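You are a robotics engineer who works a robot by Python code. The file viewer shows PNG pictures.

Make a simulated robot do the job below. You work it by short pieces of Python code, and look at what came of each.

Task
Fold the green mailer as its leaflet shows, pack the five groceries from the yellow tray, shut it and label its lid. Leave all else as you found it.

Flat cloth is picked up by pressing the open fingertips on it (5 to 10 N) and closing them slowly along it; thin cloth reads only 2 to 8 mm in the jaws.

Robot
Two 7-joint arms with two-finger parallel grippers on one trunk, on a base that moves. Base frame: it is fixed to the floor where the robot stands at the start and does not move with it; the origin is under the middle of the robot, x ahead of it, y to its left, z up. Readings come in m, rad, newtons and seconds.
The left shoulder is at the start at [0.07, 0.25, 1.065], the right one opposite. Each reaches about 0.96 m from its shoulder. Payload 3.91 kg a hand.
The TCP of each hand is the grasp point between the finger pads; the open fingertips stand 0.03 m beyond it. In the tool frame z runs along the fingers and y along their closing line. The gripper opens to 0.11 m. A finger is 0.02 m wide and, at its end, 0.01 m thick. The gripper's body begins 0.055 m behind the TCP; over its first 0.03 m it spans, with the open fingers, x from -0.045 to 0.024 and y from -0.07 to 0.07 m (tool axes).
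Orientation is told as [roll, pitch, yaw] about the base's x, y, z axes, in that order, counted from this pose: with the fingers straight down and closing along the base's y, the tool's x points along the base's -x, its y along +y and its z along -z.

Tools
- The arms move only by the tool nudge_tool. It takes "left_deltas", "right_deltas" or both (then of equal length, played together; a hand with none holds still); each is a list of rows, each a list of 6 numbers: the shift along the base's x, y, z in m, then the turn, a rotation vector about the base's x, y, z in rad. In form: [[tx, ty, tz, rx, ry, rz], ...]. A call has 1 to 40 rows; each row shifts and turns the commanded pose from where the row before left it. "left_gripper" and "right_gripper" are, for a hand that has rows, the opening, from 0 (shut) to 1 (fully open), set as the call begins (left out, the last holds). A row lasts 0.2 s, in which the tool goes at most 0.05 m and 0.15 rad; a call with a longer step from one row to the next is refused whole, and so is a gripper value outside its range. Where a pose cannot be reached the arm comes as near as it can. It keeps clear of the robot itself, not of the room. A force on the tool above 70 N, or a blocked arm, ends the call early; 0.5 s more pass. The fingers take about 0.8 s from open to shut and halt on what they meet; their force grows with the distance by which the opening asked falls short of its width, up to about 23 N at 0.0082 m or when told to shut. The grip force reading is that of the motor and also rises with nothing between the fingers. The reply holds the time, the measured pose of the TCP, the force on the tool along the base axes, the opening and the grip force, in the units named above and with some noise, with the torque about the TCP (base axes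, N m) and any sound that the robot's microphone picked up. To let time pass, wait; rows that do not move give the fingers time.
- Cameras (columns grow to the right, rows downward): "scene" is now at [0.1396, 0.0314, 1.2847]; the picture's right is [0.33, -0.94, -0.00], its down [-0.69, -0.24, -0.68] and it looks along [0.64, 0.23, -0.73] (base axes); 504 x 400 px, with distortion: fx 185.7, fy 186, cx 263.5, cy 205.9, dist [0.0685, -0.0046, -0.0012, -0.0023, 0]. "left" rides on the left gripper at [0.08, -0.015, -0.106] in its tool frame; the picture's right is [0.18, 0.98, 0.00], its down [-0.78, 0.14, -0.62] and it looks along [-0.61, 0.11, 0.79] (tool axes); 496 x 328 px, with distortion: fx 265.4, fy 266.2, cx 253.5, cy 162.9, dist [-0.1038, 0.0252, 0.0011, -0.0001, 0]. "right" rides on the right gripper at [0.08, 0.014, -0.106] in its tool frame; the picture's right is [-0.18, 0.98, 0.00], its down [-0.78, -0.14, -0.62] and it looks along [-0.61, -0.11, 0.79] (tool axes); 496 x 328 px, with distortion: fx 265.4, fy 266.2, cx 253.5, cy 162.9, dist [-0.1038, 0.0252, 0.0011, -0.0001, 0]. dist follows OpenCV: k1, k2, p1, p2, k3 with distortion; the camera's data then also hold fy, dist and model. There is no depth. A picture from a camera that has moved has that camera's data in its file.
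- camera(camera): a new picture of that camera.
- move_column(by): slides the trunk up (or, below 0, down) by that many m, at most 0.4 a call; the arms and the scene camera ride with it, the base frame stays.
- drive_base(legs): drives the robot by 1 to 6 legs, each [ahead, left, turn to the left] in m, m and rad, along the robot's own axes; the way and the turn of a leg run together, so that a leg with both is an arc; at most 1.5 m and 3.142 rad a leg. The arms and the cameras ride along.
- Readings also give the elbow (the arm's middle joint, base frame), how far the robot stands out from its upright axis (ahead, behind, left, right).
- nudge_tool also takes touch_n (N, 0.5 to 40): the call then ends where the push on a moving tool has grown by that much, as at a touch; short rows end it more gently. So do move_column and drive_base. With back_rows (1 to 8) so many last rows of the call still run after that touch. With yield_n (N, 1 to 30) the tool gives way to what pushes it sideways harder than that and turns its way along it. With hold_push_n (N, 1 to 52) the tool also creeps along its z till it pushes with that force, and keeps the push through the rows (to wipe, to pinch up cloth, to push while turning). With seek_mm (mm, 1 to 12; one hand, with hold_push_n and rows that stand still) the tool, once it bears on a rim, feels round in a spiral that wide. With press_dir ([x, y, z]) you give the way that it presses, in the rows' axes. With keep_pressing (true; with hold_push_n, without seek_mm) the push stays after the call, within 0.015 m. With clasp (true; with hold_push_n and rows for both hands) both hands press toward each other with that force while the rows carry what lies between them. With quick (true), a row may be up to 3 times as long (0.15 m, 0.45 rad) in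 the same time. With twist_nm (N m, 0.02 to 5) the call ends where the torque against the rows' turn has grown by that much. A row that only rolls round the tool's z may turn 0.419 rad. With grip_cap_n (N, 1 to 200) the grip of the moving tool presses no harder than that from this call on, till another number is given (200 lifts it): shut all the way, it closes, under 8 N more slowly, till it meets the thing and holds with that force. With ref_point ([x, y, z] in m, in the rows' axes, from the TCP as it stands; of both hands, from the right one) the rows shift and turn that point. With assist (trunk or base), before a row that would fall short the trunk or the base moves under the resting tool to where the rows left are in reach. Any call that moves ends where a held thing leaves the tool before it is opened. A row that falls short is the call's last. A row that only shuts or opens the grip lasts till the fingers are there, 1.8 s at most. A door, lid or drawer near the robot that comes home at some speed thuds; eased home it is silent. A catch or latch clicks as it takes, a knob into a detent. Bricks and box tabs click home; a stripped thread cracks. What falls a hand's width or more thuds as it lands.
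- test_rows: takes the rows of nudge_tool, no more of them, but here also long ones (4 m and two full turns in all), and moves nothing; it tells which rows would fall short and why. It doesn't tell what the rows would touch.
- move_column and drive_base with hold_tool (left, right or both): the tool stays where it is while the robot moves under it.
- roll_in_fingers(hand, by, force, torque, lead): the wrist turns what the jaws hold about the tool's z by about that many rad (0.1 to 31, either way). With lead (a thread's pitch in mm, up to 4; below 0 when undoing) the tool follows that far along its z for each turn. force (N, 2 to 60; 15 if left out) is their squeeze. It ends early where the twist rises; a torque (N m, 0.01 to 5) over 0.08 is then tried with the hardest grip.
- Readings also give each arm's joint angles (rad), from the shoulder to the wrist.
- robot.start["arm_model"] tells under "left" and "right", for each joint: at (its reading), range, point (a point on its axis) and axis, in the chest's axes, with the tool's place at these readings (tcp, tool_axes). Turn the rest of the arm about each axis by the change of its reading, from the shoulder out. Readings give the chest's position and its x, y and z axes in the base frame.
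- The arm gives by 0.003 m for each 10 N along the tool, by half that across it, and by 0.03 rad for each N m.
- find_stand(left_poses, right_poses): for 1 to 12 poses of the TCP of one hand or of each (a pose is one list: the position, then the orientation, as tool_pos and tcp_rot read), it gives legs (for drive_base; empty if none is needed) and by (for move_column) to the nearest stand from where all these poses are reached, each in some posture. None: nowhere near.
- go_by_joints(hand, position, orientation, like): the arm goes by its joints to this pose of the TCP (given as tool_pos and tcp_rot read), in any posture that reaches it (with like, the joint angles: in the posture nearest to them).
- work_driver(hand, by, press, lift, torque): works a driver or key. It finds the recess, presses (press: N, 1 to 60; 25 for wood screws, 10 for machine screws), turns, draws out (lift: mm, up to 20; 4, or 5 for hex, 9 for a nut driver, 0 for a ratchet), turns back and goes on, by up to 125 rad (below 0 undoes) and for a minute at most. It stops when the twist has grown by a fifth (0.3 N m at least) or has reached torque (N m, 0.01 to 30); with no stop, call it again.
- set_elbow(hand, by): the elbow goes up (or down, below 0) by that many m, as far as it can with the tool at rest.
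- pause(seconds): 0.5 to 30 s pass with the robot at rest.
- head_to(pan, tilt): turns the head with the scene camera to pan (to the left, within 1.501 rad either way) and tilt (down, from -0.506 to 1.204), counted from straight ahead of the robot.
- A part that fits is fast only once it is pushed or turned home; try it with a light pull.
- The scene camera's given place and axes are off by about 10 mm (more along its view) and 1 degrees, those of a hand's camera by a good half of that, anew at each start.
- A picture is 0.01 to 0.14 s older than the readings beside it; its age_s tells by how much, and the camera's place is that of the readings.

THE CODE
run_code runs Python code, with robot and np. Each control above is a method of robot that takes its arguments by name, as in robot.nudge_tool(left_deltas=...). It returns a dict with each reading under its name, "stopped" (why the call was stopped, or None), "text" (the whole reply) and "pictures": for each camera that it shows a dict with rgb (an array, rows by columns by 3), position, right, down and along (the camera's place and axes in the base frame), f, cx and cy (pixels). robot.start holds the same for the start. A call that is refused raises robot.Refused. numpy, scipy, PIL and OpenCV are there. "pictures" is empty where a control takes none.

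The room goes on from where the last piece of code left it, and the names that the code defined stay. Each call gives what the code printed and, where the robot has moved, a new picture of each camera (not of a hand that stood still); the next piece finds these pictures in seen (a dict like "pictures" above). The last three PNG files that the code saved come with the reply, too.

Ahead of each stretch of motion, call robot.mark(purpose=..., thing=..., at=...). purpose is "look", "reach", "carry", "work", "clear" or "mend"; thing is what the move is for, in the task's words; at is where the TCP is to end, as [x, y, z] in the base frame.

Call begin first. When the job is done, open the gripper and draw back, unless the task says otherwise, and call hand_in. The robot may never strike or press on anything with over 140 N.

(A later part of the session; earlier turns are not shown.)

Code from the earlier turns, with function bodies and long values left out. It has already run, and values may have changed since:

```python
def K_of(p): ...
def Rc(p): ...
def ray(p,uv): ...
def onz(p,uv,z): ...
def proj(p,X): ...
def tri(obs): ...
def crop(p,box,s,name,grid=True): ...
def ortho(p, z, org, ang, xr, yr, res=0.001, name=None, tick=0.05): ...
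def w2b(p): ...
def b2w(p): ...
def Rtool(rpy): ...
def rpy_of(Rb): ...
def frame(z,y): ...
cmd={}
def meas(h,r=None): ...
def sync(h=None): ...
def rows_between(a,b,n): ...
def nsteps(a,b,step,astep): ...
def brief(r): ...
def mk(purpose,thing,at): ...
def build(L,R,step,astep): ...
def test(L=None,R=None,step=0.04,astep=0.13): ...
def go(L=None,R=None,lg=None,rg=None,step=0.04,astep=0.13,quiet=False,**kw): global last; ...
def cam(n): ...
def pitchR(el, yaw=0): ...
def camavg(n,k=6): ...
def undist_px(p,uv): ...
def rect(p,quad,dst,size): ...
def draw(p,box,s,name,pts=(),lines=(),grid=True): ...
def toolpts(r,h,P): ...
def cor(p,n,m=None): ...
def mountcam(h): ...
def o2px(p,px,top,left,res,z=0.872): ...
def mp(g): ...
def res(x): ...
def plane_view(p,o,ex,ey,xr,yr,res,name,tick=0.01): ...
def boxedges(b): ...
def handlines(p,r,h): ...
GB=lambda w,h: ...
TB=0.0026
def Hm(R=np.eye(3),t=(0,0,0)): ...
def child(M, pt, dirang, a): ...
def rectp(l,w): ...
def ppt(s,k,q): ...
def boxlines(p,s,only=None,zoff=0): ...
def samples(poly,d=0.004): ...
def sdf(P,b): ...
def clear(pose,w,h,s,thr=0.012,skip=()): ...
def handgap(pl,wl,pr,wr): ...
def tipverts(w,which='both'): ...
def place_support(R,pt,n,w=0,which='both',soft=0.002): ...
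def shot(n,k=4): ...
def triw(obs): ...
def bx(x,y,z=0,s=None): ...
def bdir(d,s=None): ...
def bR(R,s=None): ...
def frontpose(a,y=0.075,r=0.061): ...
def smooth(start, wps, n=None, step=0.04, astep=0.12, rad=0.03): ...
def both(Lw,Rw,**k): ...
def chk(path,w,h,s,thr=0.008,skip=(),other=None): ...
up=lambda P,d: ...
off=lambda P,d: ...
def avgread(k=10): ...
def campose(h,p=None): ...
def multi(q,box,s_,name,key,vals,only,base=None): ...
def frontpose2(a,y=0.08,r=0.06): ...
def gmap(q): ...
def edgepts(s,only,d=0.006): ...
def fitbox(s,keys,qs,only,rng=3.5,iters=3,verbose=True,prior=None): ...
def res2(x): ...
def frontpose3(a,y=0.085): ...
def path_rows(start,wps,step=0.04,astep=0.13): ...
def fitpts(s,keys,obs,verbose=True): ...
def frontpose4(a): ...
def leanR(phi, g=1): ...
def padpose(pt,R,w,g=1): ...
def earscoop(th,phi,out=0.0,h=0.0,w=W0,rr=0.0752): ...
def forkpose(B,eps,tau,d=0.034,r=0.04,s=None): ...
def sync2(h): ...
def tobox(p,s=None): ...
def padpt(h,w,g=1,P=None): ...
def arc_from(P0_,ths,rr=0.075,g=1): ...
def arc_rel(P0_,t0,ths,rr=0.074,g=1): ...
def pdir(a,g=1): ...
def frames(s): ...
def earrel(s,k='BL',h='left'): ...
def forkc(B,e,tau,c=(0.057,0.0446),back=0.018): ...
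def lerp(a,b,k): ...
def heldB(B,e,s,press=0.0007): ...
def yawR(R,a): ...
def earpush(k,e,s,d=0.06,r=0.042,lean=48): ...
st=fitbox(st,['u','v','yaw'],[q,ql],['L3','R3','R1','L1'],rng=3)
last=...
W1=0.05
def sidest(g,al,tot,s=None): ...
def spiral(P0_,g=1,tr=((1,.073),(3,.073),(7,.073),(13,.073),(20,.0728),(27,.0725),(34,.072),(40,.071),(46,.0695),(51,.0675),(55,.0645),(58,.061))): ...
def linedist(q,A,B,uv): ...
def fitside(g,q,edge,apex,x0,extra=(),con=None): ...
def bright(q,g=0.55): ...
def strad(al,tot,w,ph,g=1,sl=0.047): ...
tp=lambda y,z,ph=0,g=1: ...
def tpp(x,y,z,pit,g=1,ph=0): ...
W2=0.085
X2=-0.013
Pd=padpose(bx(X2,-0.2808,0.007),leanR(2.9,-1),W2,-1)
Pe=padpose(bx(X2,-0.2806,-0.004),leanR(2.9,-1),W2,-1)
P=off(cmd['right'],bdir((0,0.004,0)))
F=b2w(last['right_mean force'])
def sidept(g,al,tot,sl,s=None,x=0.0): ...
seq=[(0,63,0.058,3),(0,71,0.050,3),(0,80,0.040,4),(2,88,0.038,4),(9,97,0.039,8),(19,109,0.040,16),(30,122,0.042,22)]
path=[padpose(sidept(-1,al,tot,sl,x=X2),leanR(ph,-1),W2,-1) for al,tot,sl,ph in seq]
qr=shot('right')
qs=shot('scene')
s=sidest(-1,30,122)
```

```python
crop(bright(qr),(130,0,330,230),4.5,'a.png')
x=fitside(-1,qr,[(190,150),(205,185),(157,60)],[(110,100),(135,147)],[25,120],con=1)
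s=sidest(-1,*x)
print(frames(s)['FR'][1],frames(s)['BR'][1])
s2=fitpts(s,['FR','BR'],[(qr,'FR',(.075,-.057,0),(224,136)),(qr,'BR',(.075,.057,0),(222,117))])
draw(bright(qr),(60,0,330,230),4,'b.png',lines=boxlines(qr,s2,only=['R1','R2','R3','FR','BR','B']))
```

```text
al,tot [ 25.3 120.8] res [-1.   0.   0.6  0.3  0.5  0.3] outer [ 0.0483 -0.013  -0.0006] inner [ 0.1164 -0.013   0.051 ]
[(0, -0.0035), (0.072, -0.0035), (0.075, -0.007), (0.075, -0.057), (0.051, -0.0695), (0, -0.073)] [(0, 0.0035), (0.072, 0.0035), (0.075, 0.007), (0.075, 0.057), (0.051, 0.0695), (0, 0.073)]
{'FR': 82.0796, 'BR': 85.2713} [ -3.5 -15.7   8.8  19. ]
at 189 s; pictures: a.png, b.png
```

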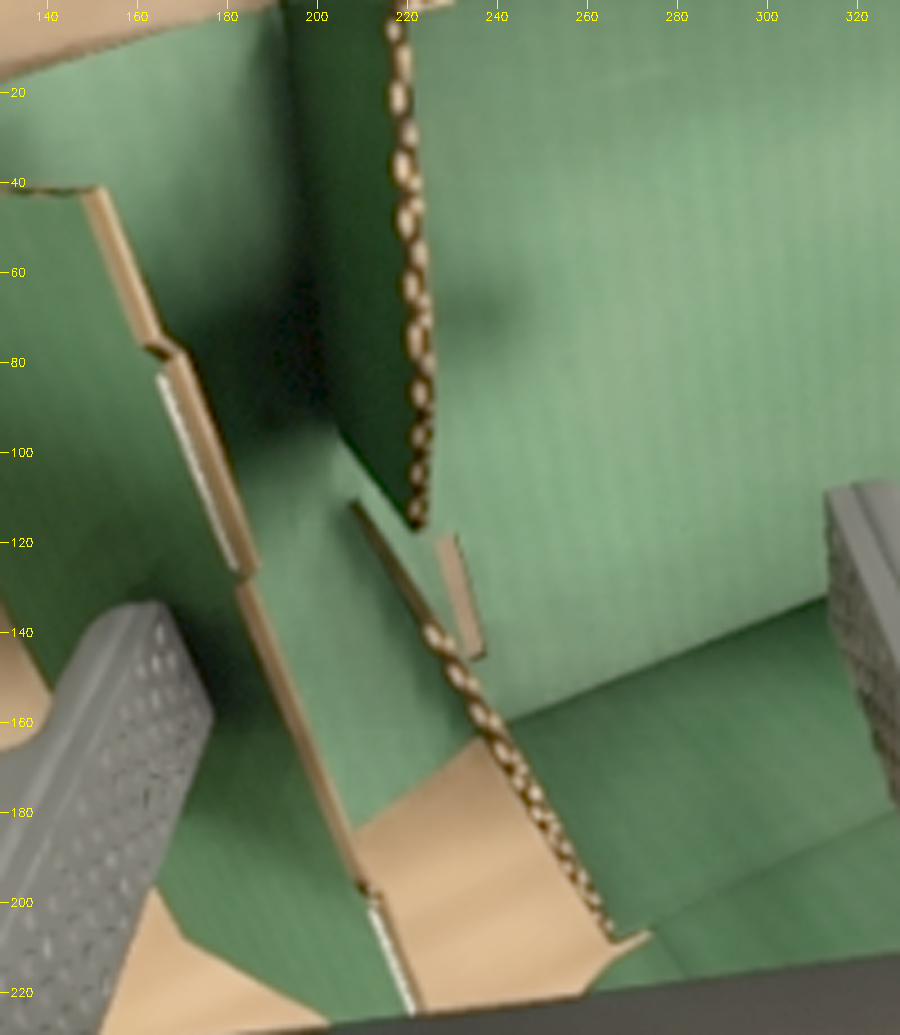

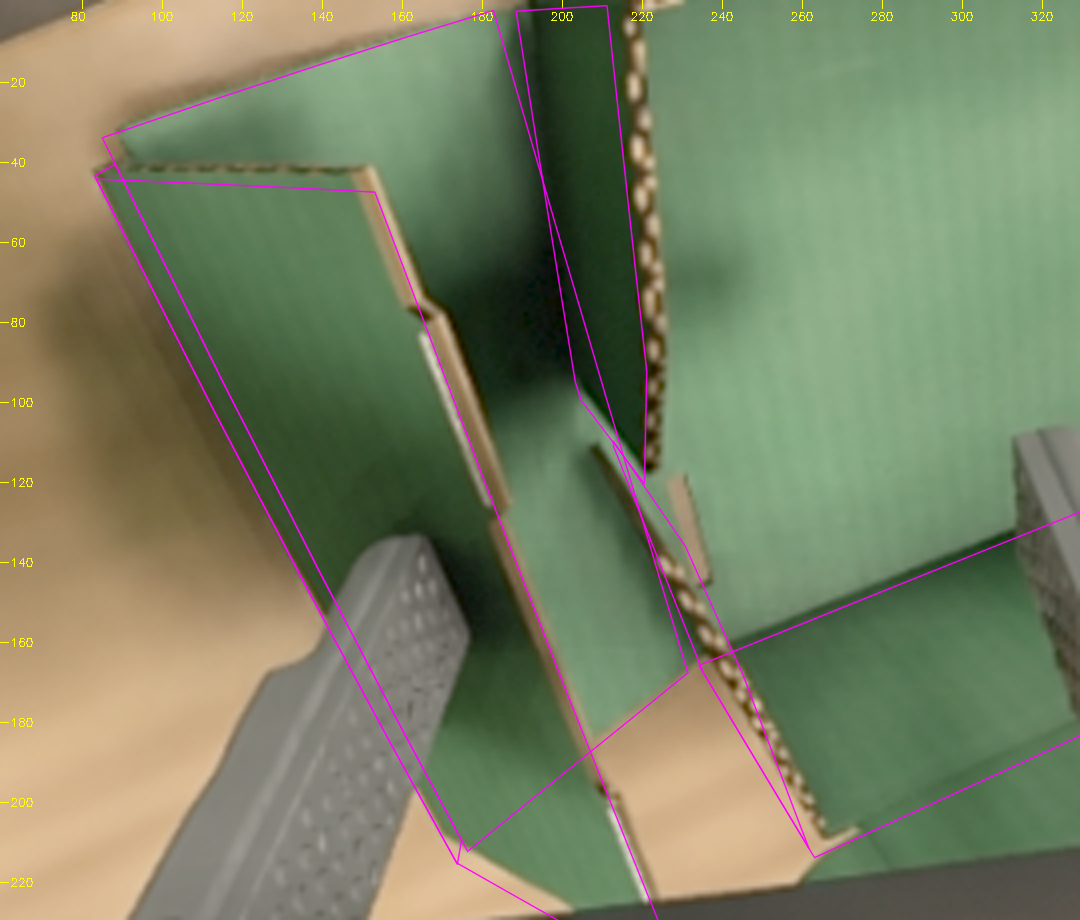

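```python
st['FR']=82;st['BR']=82;SL=0.048
path=[padpose(sidept(-1,al,tot,SL,x=X2),leanR(ph,-1),W2,-1) for al,tot,ph in[(34,132,24),(44,143,26)]]
mk('work','green mailer: right side wall',path[-1][0])
go(R=path)
qr=shot('right');qs=shot('scene')
s=sidest(-1,44,143)
draw(bright(qs),(200,170,380,280),6,'a.png',lines=boxlines(qs,s,only=['R1','R2','R3','F']));draw(bright(qr),(30,0,330,230),3.5,'b.png',lines=boxlines(qr,s,only=['R1','R2','R3']))
```

```text
t=190.0 stopped=None
 L p=[0.5409 0.169  0.8983] z=[ 0.45 -0.03 -0.89] y=[0.08 1.   0.01] F=[ 1.8  6.  14.2] T=[ 0.12  0.49 -0.04] w=0.0094 gf=12.7 q=[ 1.54  0.81 -1.82  2.15  0.92 -1.26  1.42]
 R p=[ 0.5072 -0.0664  0.9975] z=[ 0.04  0.44 -0.9 ] y=[0.07 0.89 0.45] F=[ 0.3 -0.7  0. ] T=[-0.   -0.01 -0.02] w=0.0850 gf=0.1 q=[ 1.33  0.7  -1.27  2.04 -1.59  1.32 -1.77]
  right joints allow a turn about the tool's z of: [4.712, -1.222]
at 190 s; pictures: scene, right, a.png, b.png
```

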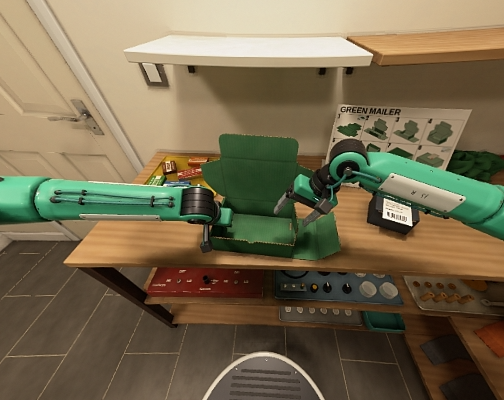

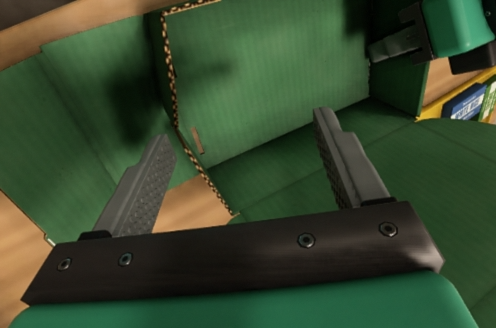

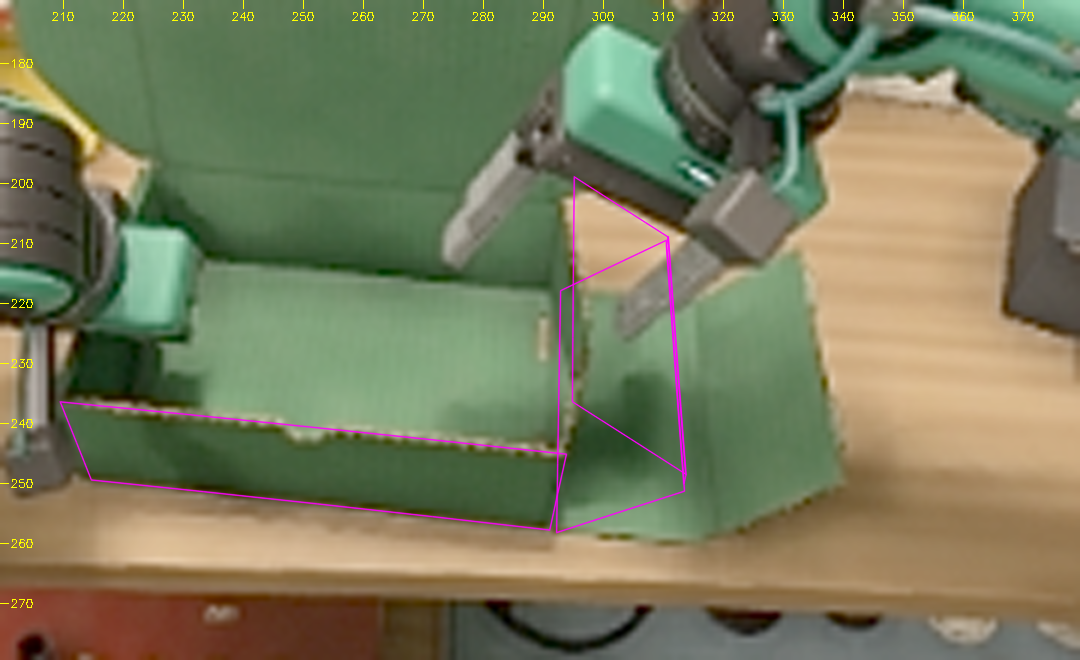

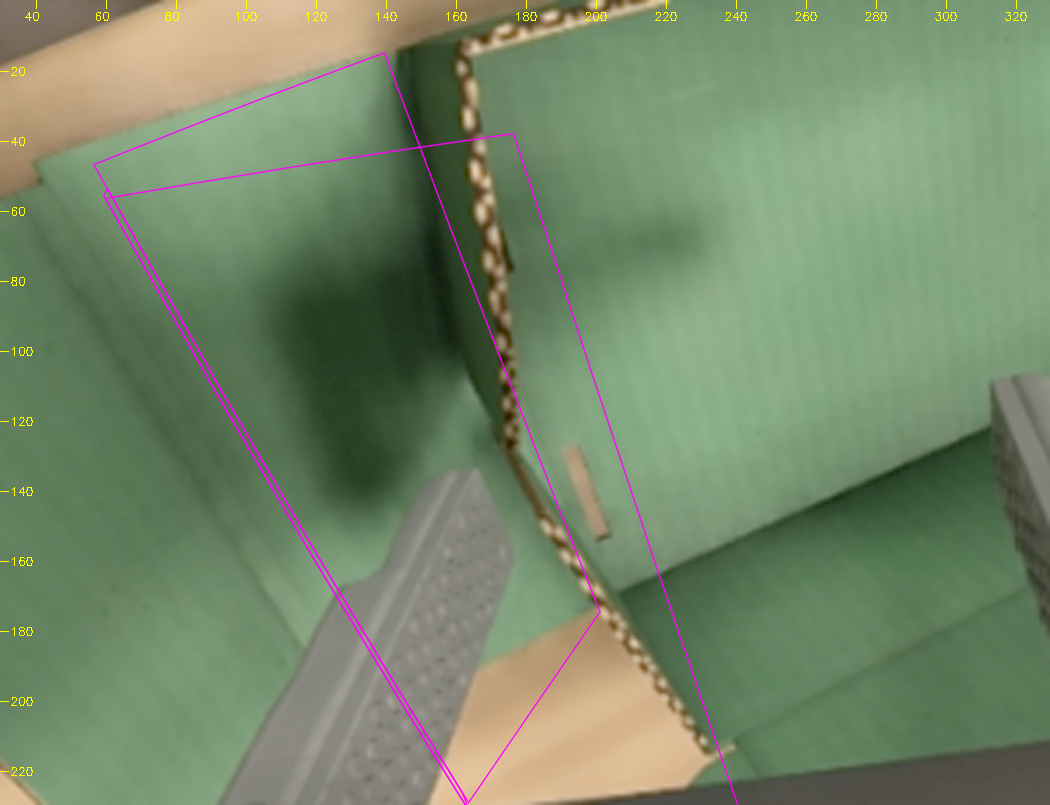

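```python
s=fitpts(dict(st,R1=4,R2=25,R3=25),['R1','R3'],[(qs,'R3',(.0712,.0733,0),(332.5,211.3)),(qs,'R3',(.0712,-.0733,0),(340,250)),(qs,'R1',(.0752,-.081,0),(316,259.5))])
print([tobox(ppt(s,'R3',(.0712,y,0))).round(4) for y in(-.07,.07)])
draw(bright(qs),(280,190,360,275),9,'a.png',lines=boxlines(qs,s,only=['R1','R2','R3']))
pp=lambda y,z,ph,w=W1,x=0.0:padpose(bx(x,-y,z),leanR(ph,-1),w,-1)
pr=smooth(cmd['right'],[pp(0.262,0.092,8),pp(0.258,0.042,5)],step=0.035)
chk(pr,W1,'right',s)
print([tobox(padpt('right',W1,-1,p)).round(3) for p in pr])
```

```text
{'R1': 1.5664, 'R3': 26.8126} [ 0.3 -0.4  0.1 -0.1  1.5  1.3]
[array([-0.07  , -0.2482,  0.0626]), array([ 0.07  , -0.2482,  0.0626])]
[array([-0.01 , -0.157,  0.096]), array([-0.007, -0.189,  0.094]), array([-0.004, -0.221,  0.093]), array([-0.001, -0.25 ,  0.09 ]), array([-0.   , -0.26 ,  0.071]), array([-0.   , -0.258,  0.042])]
at 190 s; pictures: a.png
```

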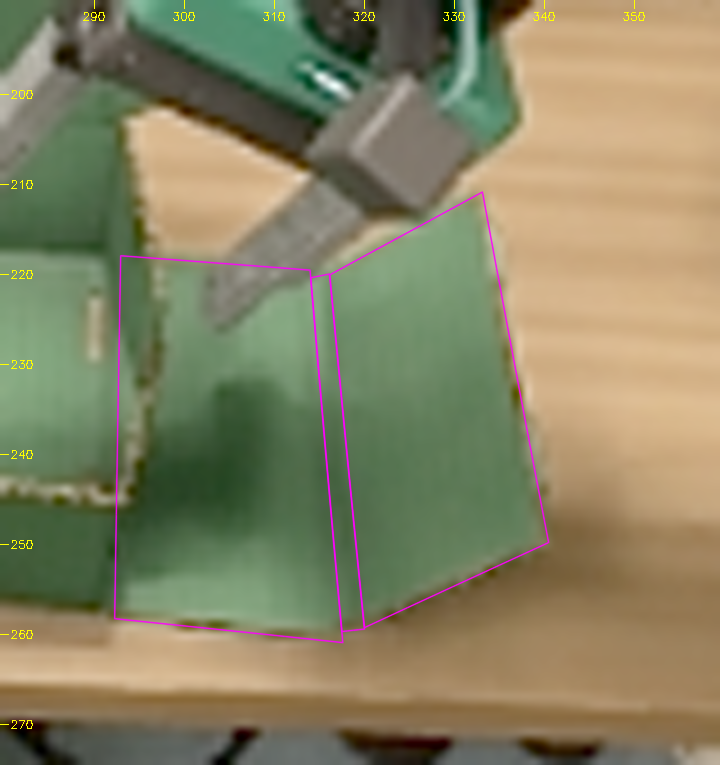

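```python
qs0=qs
mk('mend','green mailer: right side wall',pr[-1][0])
go(L=[off(cmd['left'],bdir((0,0.002,0)))+(2,)],R=pr,lg=0.017,rg=W1,grip_cap_n=200)
qr=shot('right');qs=shot('scene')
s=sidest(-1,1.5,53)
draw(bright(qs),(200,150,380,280),6,'a.png',lines=boxlines(qs,s,only=['R1','R2','R3','F','B']));draw(bright(qr),(0,0,496,328),2,'b.png',lines=boxlines(qr,s,only=['R1','R2','R3','FR','BR']))
```

```text
t=192.4 stopped=None
 L p=[0.5407 0.169  0.8972] z=[ 0.44 -0.03 -0.9 ] y=[0.08 1.   0.  ] F=[ 0.2  0.6 14.7] T=[-0.04  0.65 -0.12] w=0.0173 gf=0.0 q=[ 1.54  0.81 -1.82  2.15  0.93 -1.25  1.41]
 R p=[ 0.5117 -0.1859  0.9384] z=[ 0.01  0.09 -1.  ] y=[0.08 0.99 0.09] F=[-0.9 -0.2  0.5] T=[-0.   -0.01 -0.01] w=0.0501 gf=0.1 q=[ 1.34  0.84 -1.4   2.02 -1.68  1.54 -1.9 ]
  left joints allow a turn about the tool's z of: [4.887, -2.967]
  right joints allow a turn about the tool's z of: [4.887, -1.047]
at 192 s; pictures: scene, right, left, a.png, b.png
```

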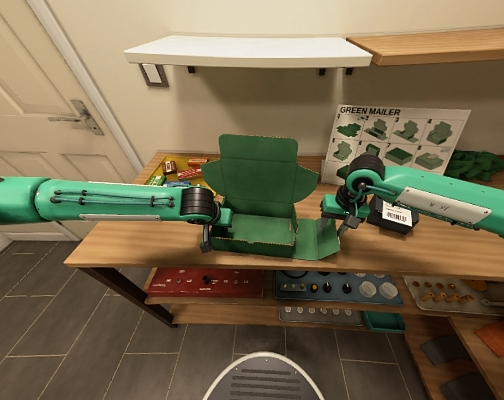

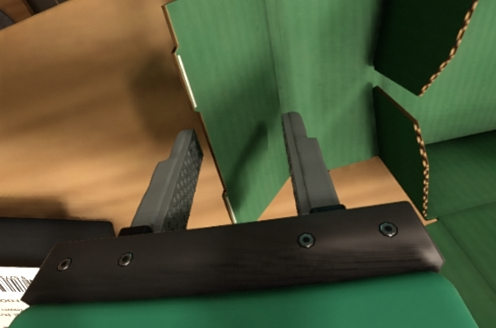

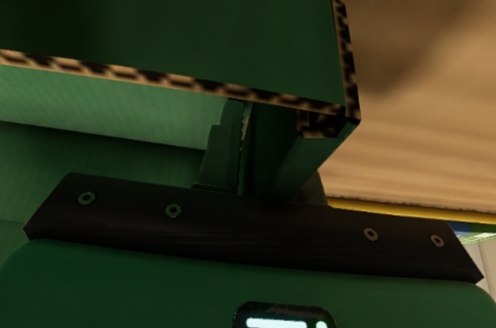

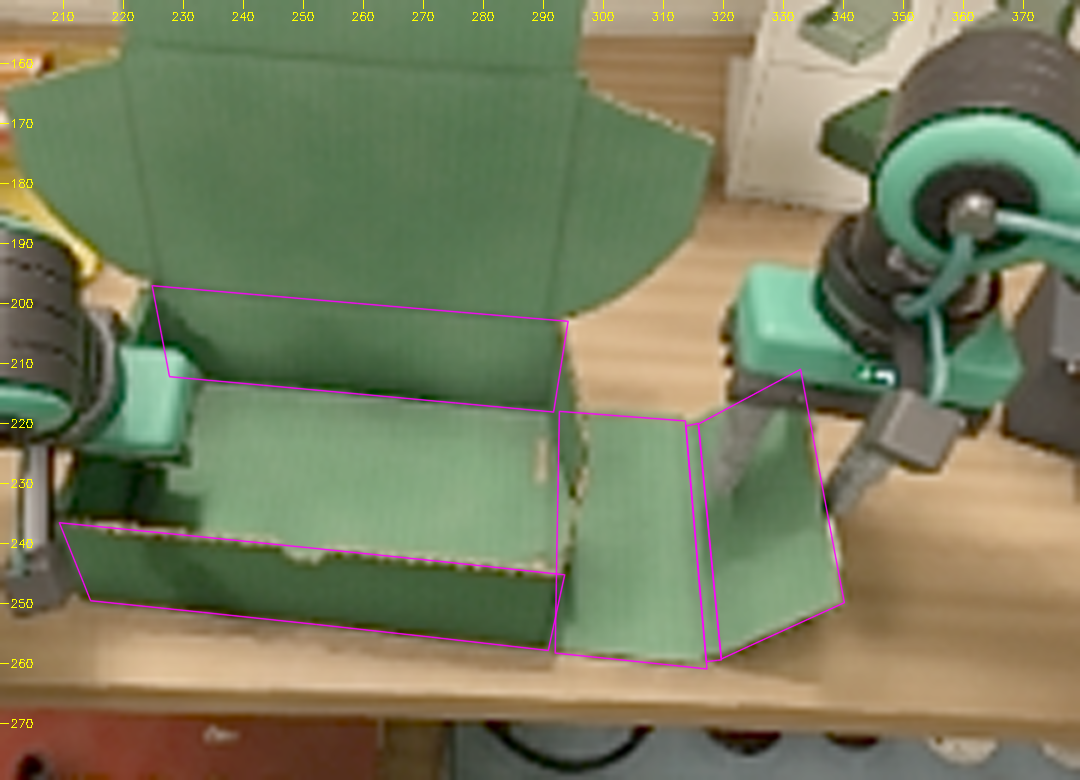

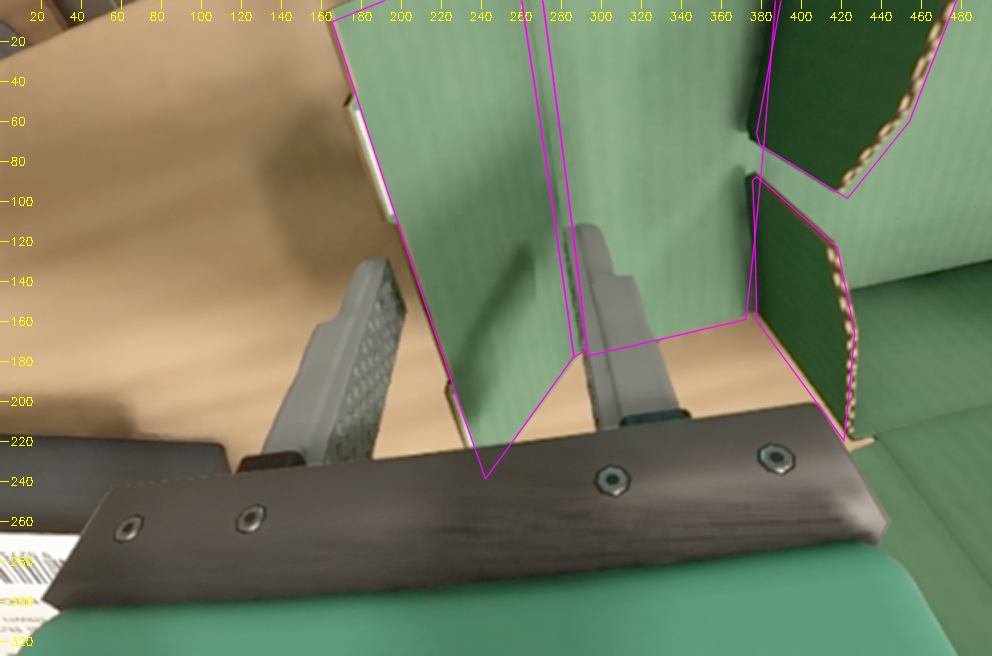

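```python
st.update(F=87,B=86,FR=80,BR=82)
sync2('right')
SL=0.031
path=[pp(0.240,0.036,5),pp(0.222,0.033,6),pp(0.207,0.034,8)]+[padpose(sidept(-1,al,tot,SL),leanR(ph,-1),W1,-1) for al,tot,ph in[(10,100,13),(20,112,17),(29,123,21),(38,134,24),(47,144,26)]]
print([tobox(padpt('right',W1,-1,p)).round(3) for p in path])
mk('work','green mailer: right side wall',path[-1][0])
go(R=path)
qr=shot('right');qs=shot('scene')
s=sidest(-1,47,144)
draw(bright(qs),(200,150,380,280),6,'a.png',lines=boxlines(qs,s,only=['R1','R2','R3','F','B']));draw(bright(qr),(30,0,400,230),3,'b.png',lines=boxlines(qr,s,only=['R1','R2','R3']))
```

```text
[array([-0.   , -0.24 ,  0.036]), array([-0.   , -0.222,  0.033]), array([-0.   , -0.207,  0.034]), array([ 0.   , -0.198,  0.05 ]), array([-0.   , -0.187,  0.062]), array([ 0.   , -0.176,  0.07 ]), array([-0.   , -0.163,  0.077]), array([-0.   , -0.15 ,  0.082])]
t=194.4 stopped=None
 L p=[0.5407 0.169  0.8972] z=[ 0.44 -0.03 -0.9 ] y=[0.08 1.   0.  ] F=[ 0.1  1.4 13.5] T=[-0.08  0.66 -0.11] w=0.0173 gf=0.0 q=[ 1.54  0.81 -1.82  2.15  0.93 -1.25  1.41]
 R p=[ 0.5199 -0.0921  0.9788] z=[ 0.04  0.43 -0.9 ] y=[0.07 0.9  0.43] F=[-1.  -1.7  1. ] T=[-0.12  0.06 -0.01] w=0.0506 gf=1.1 q=[ 1.3   0.75 -1.28  2.01 -1.59  1.31 -1.85]
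  right joints allow a turn about the tool's z of: [4.712, -1.047]
at 194 s; pictures: scene, right, a.png, b.png
```

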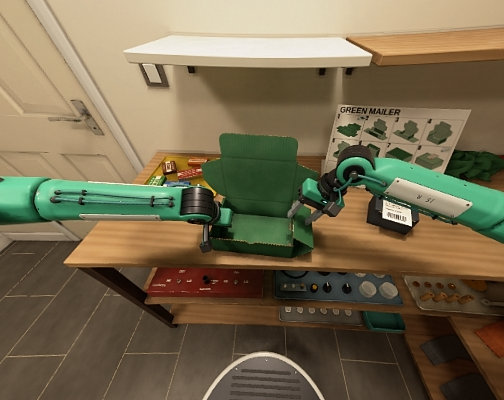

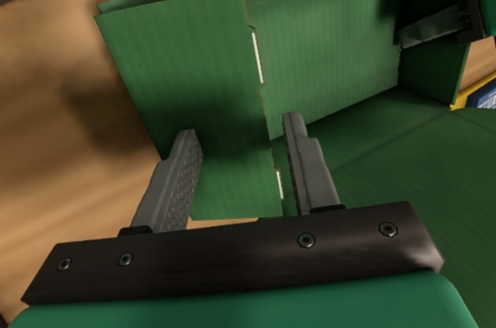

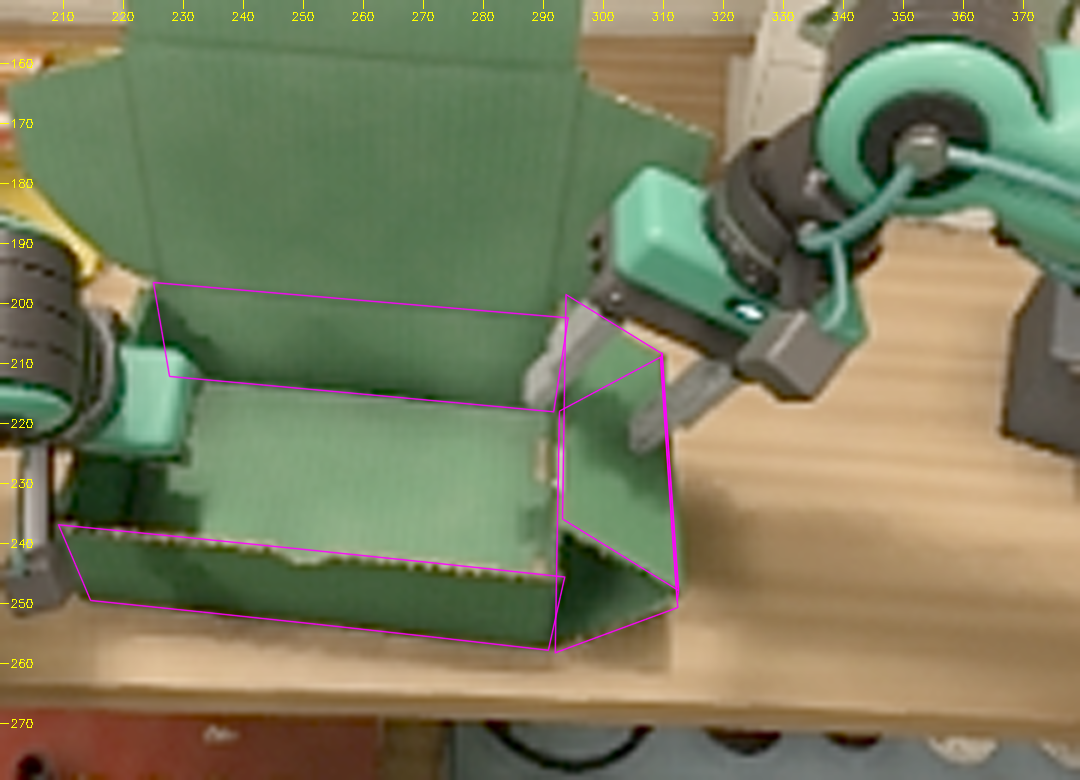

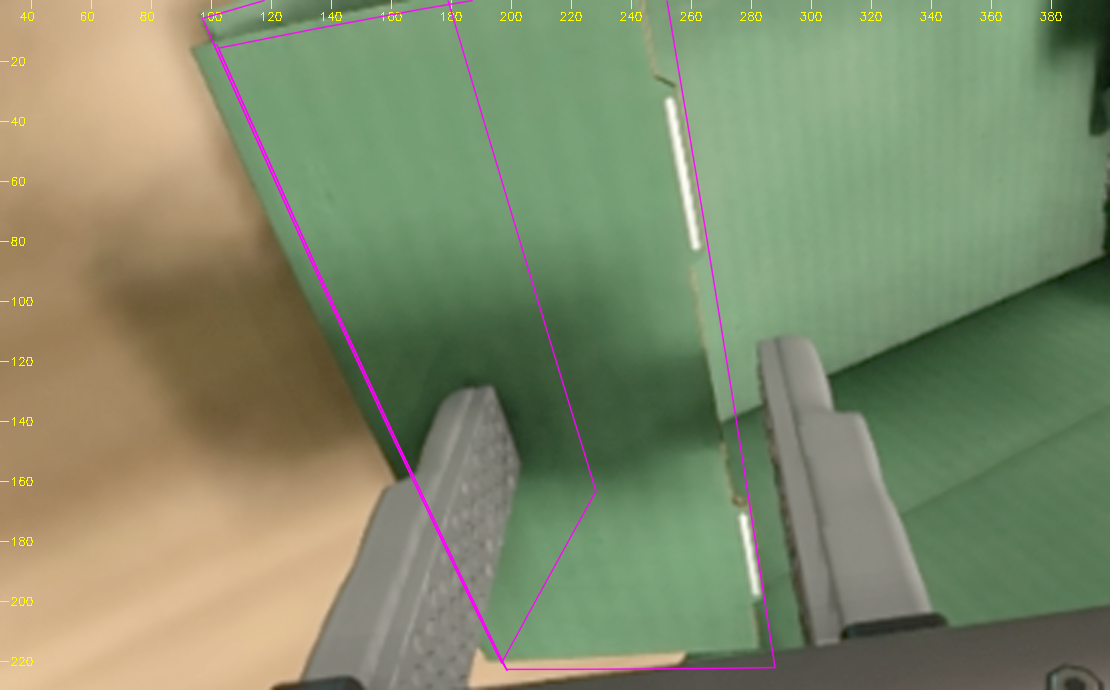

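```python
SL=0.034
path=[padpose(sidept(-1,al,tot,SL),leanR(ph,-1),W1,-1) for al,tot,ph in[(54,152,27),(63,162,27)]]
mk('work','green mailer: right side wall',path[-1][0])
go(R=path)
qr=shot('right');qs=shot('scene')
s=sidest(-1,63,162)
draw(bright(qs),(200,150,380,280),6,'a.png',lines=boxlines(qs,s,only=['R1','R2','R3','F','B']));draw(bright(qr),(30,0,400,230),3,'b.png',lines=boxlines(qr,s,only=['R1','R2','R3']))
```

```text
t=195.2 stopped=None
 L p=[0.5407 0.169  0.8972] z=[ 0.44 -0.03 -0.9 ] y=[0.08 1.   0.  ] F=[-0.3  1.4 14.1] T=[-0.07  0.67 -0.05] w=0.0173 gf=0.1 q=[ 1.54  0.81 -1.82  2.15  0.93 -1.25  1.41]
 R p=[ 0.5228 -0.0655  0.9825] z=[ 0.03  0.45 -0.89] y=[0.08 0.89 0.45] F=[-0.2 -2.1  3.4] T=[-0.19  0.04  0.  ] w=0.0502 gf=0.0 q=[ 1.31  0.69 -1.28  1.99 -1.61  1.31 -1.81]
  right joints allow a turn about the tool's z of: [4.712, -1.047]
at 195 s; pictures: scene, right, a.png, b.png
```

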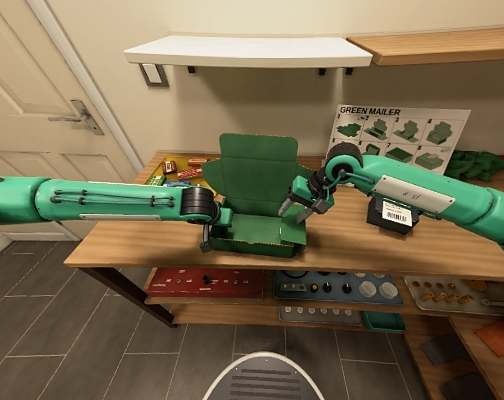

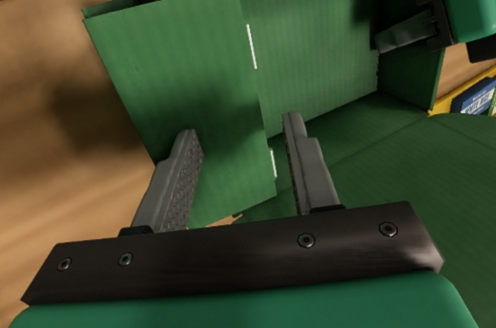

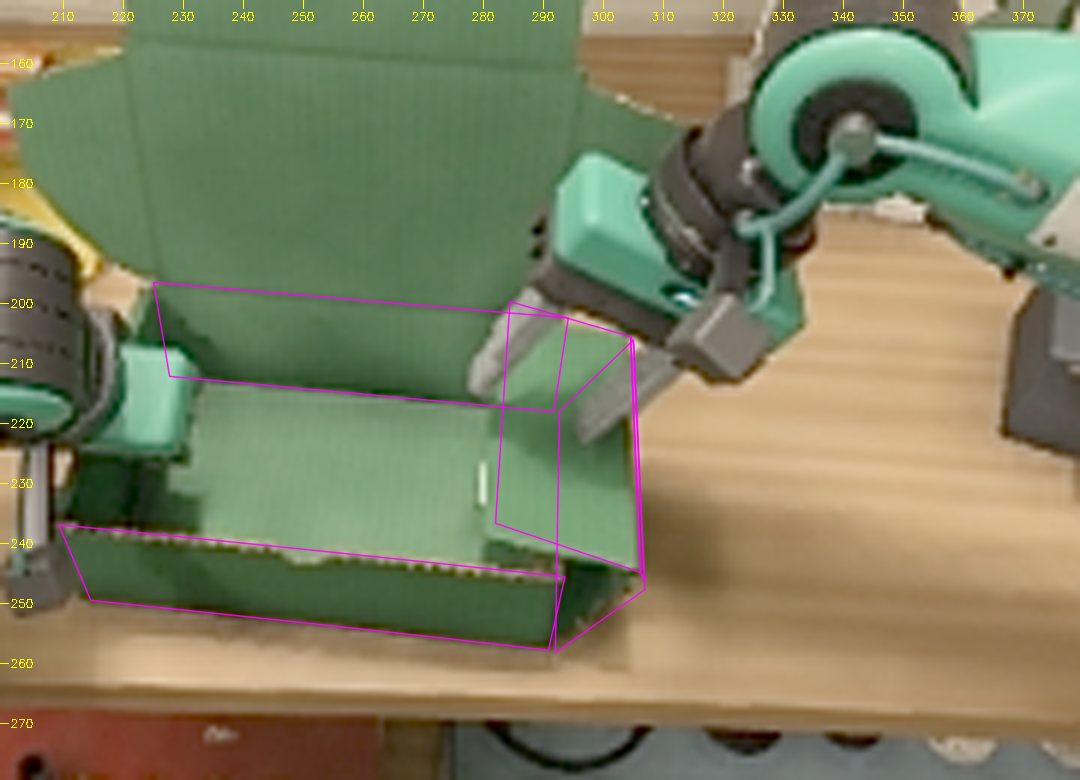

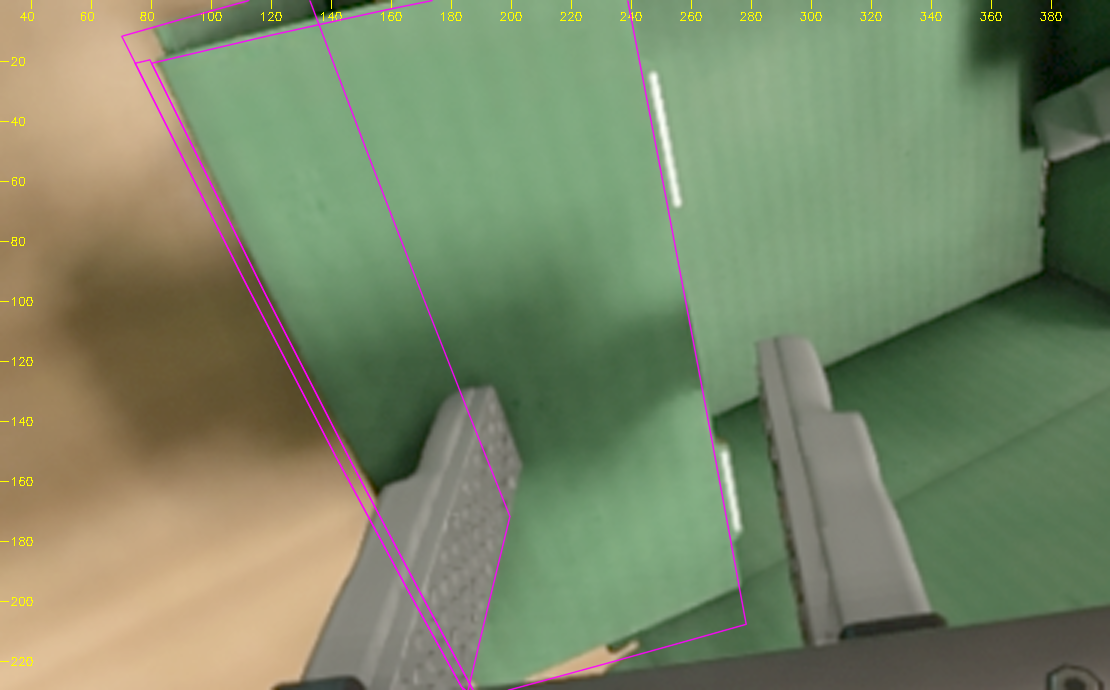

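```python
WC=0.012
pa=padpose(sidept(-1,73,168,SL),leanR(24,-1),WC,-1)
pb=padpose(sidept(-1,78,174,SL),leanR(9,-1),WC,-1)
pc=padpose(sidept(-1,82,176,SL),leanR(-5,-1),WC,-1)
print([tobox(p[0]).round(4) for p in (cmd['right'],pa,pb,pc)],handgap(cmd['left'],0.017,pc,WC))
mk('work','green mailer: right inner wall',pc[0])
go(R=[pa[:2]+(3,),pb[:2]+(2,),pc[:2]+(2,)],rg=WC)
qr=shot('right');qs=shot('scene')
s=sidest(-1,82,179)
draw(bright(qs),(200,150,380,280),6,'a.png',lines=boxlines(qs,s,only=['R1','R2','R3','F','B']));draw(bright(qr),(30,0,400,230),3,'b.png',lines=boxlines(qr,s,only=['R1','R2','R3']))
```

```text
[array([-0.    , -0.1145,  0.1238]), array([-0.    , -0.1157,  0.1166]), array([ 0.    , -0.1001,  0.115 ]), array([ 0.    , -0.0871,  0.1133])] (0.09, 'body', 'body')
t=197.0 stopped=None
 L p=[0.54   0.1692 0.8983] z=[ 0.44 -0.03 -0.9 ] y=[0.08 1.   0.  ] F=[-1.6 -0.3 15. ] T=[-0.03  0.65 -0.02] w=0.0173 gf=0.0 q=[ 1.54  0.81 -1.82  2.15  0.93 -1.26  1.42]
 R p=[ 0.5227 -0.0387  0.9706] z=[-0.01 -0.09 -1.  ] y=[ 0.08  0.99 -0.09] F=[-0.5 -0.7  1.9] T=[-0.01  0.07 -0.03] w=0.0122 gf=0.1 q=[ 1.49  0.39 -1.48  1.81 -1.64  1.73 -1.64]
  right joints allow a turn about the tool's z of: [4.712, -1.222]
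at 197 s; pictures: scene, right, a.png, b.png
```

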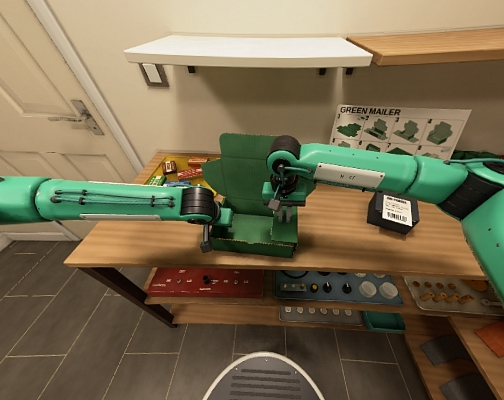

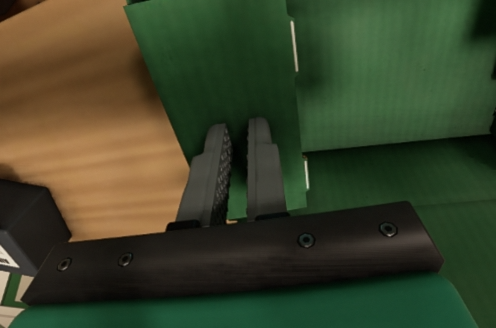

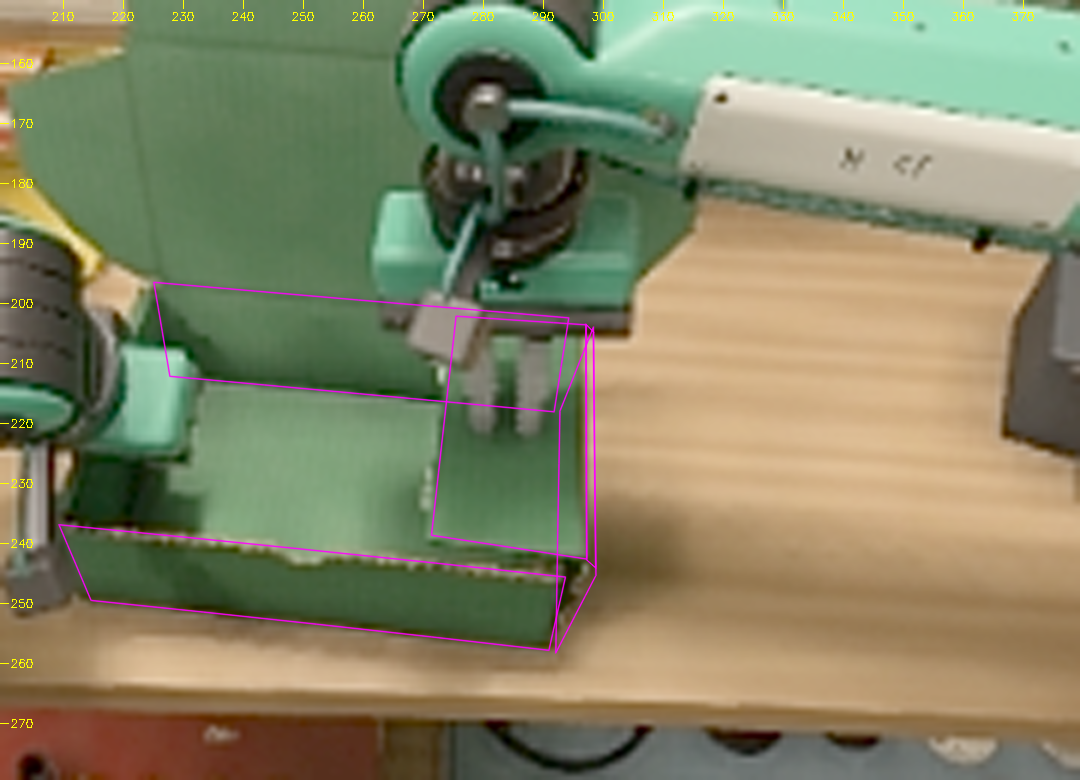

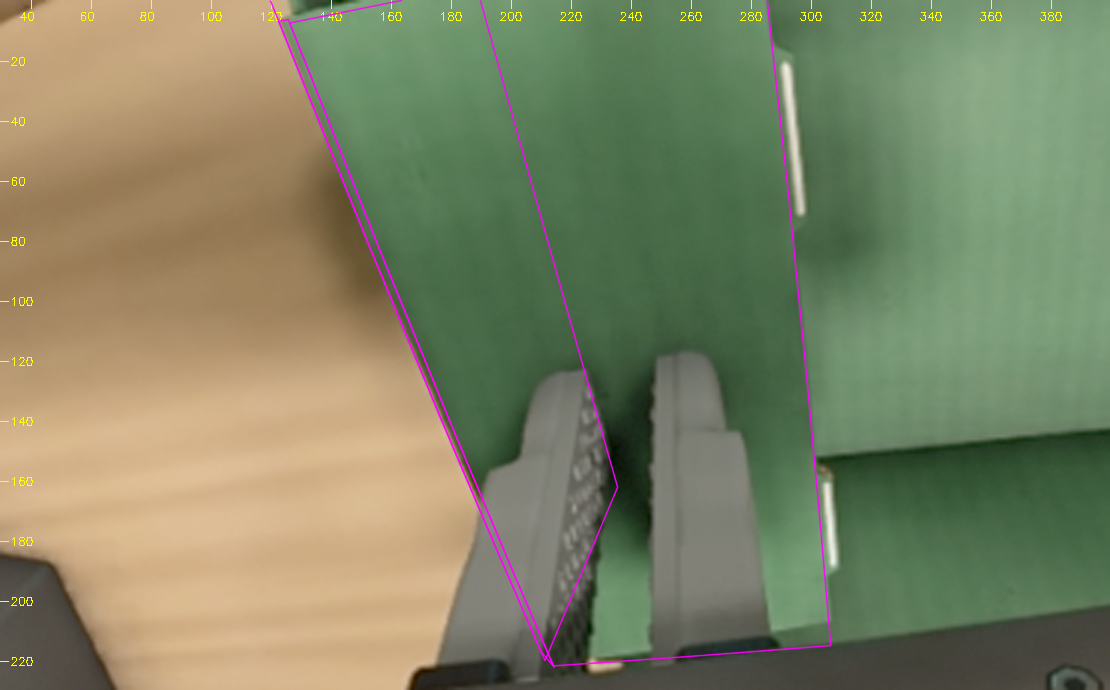

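```python
sync2('right');cmd['right']=up(cmd['right'],-0.0007)
st['FR']=st['BR']=89
pa=strad(85,180,0.062,-5,-1,0.046);pb=strad(88,191,0.062,-3,-1,0.046);pc=strad(89,203,0.062,-1,-1,0.046)
mk('work','green mailer: right inner wall',tpp(0.022,0.1205,0.028,28,-1)[0])
go(R=[pa[:2]+(3,),pb[:2]+(1,),pc[:2]+(1,)],rg=0.062)
qr=shot('right')
s=sidest(-1,89,203)
draw(bright(qr),(30,0,400,230),3,'b.png',lines=boxlines(qr,s,only=['R1','R2','R3']))
test(R=[tpp(0.005,0.108,0.050,7,-1)+(1,),tpp(0.010,0.113,0.040,14,-1)+(1,),tpp(0.016,0.116,0.033,21,-1)+(1,),tpp(0.022,0.118,0.029,28,-1)+(1,),tpp(0.022,0.1205,0.0,28,-1)])
```

```text
t=198.5 stopped=None
 L p=[0.5399 0.1687 0.8984] z=[ 0.44 -0.03 -0.9 ] y=[0.08 1.   0.  ] F=[ 0.4  0.6 14.2] T=[ 0.02  0.66 -0.02] w=0.0173 gf=0.1 q=[ 1.54  0.81 -1.82  2.15  0.93 -1.25  1.41]
 R p=[ 0.5234 -0.0558  0.954 ] z=[ 0.   -0.01 -1.  ] y=[ 0.08  1.   -0.01] F=[-0.   0.3  1.7] T=[0.04 0.02 0.01] w=0.0621 gf=0.1 q=[ 1.44  0.47 -1.48  1.86 -1.67  1.66 -1.68]
  right joints allow a turn about the tool's z of: [4.712, -1.222]
5 rows: every row is in reach
at 199 s; pictures: scene, right, b.png
```

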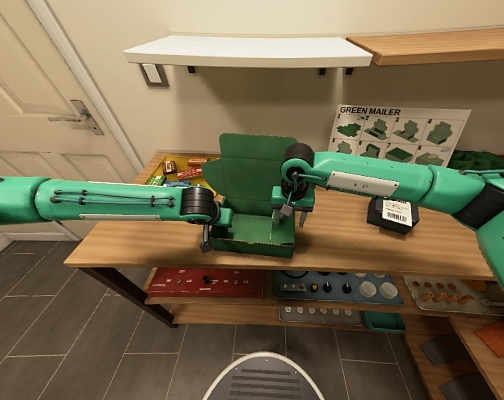

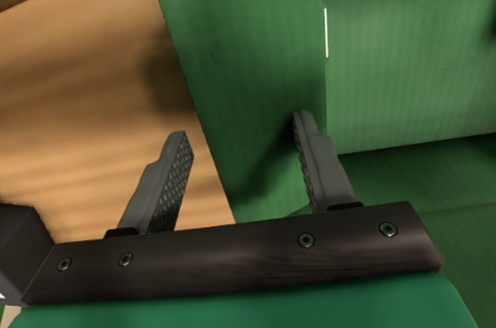

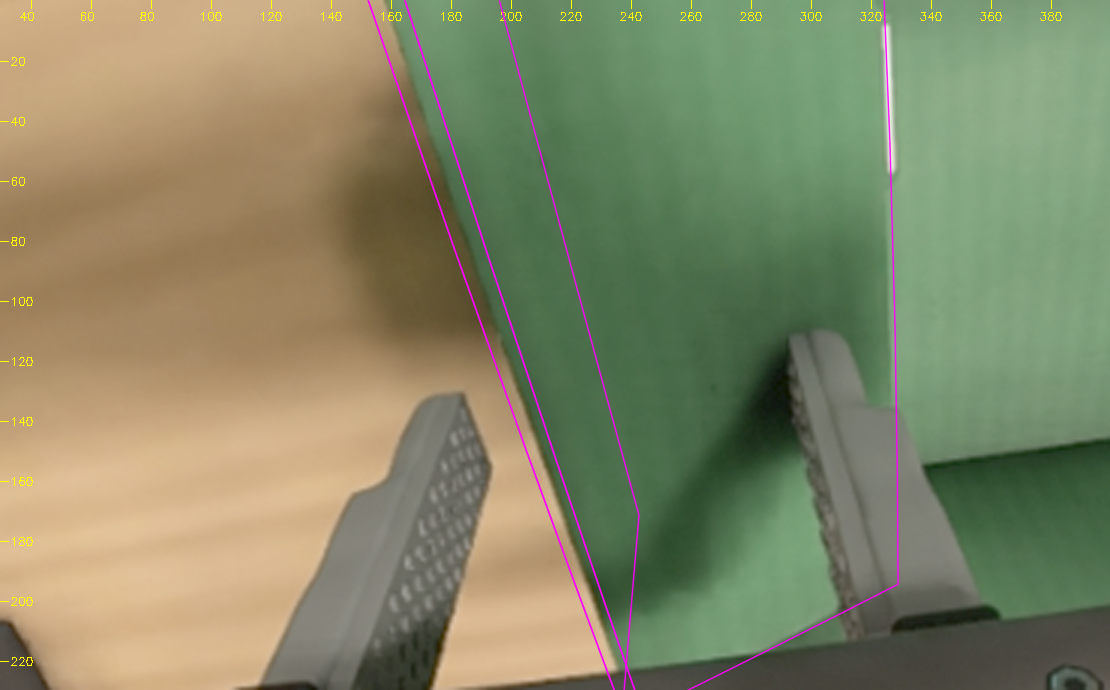

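```python
go(R=[tpp(0.004,0.107,0.051,7,-1)+(1,),tpp(0.008,0.112,0.041,14,-1)+(1,)],rg=0.042,quiet=True)
print(b2w(last['right_ft_force']).round(1))
go(R=[tpp(0.014,0.115,0.034,21,-1)+(1,),tpp(0.020,0.118,0.031,28,-1)+(1,)],rg=0.023,quiet=True)
print(b2w(last['right_ft_force']).round(1))
go(R=[tpp(0.020,0.1192,0.034,28,-1)+(3,)],rg=0.0)
qr=shot('right');qs=shot('scene')
crop(bright(qr,0.5),(100,0,380,230),4,'b.png')
```

```text
[-0.4  2.2  1.6]
[-3.8  5.1  4. ]
t=201.4 stopped=None
 L p=[0.5415 0.1693 0.8979] z=[ 0.44 -0.03 -0.9 ] y=[0.08 1.   0.  ] F=[-0.5  0.  14.9] T=[0.02 0.67 0.05] w=0.0173 gf=0.1 q=[ 1.54  0.81 -1.82  2.15  0.93 -1.26  1.42]
 R p=[ 0.5267 -0.0693  0.921 ] z=[ 0.47 -0.03 -0.88] y=[0.07 1.   0.  ] F=[-0.9 -0.3 -0.6] T=[0.08 0.08 0.35] w=0.0102 gf=22.3 q=[ 1.42  0.52 -1.63  2.1  -2.24  1.56 -1.46]
  right joints allow a turn about the tool's z of: [5.061, -2.094]
at 202 s; pictures: scene, right, b.png
```

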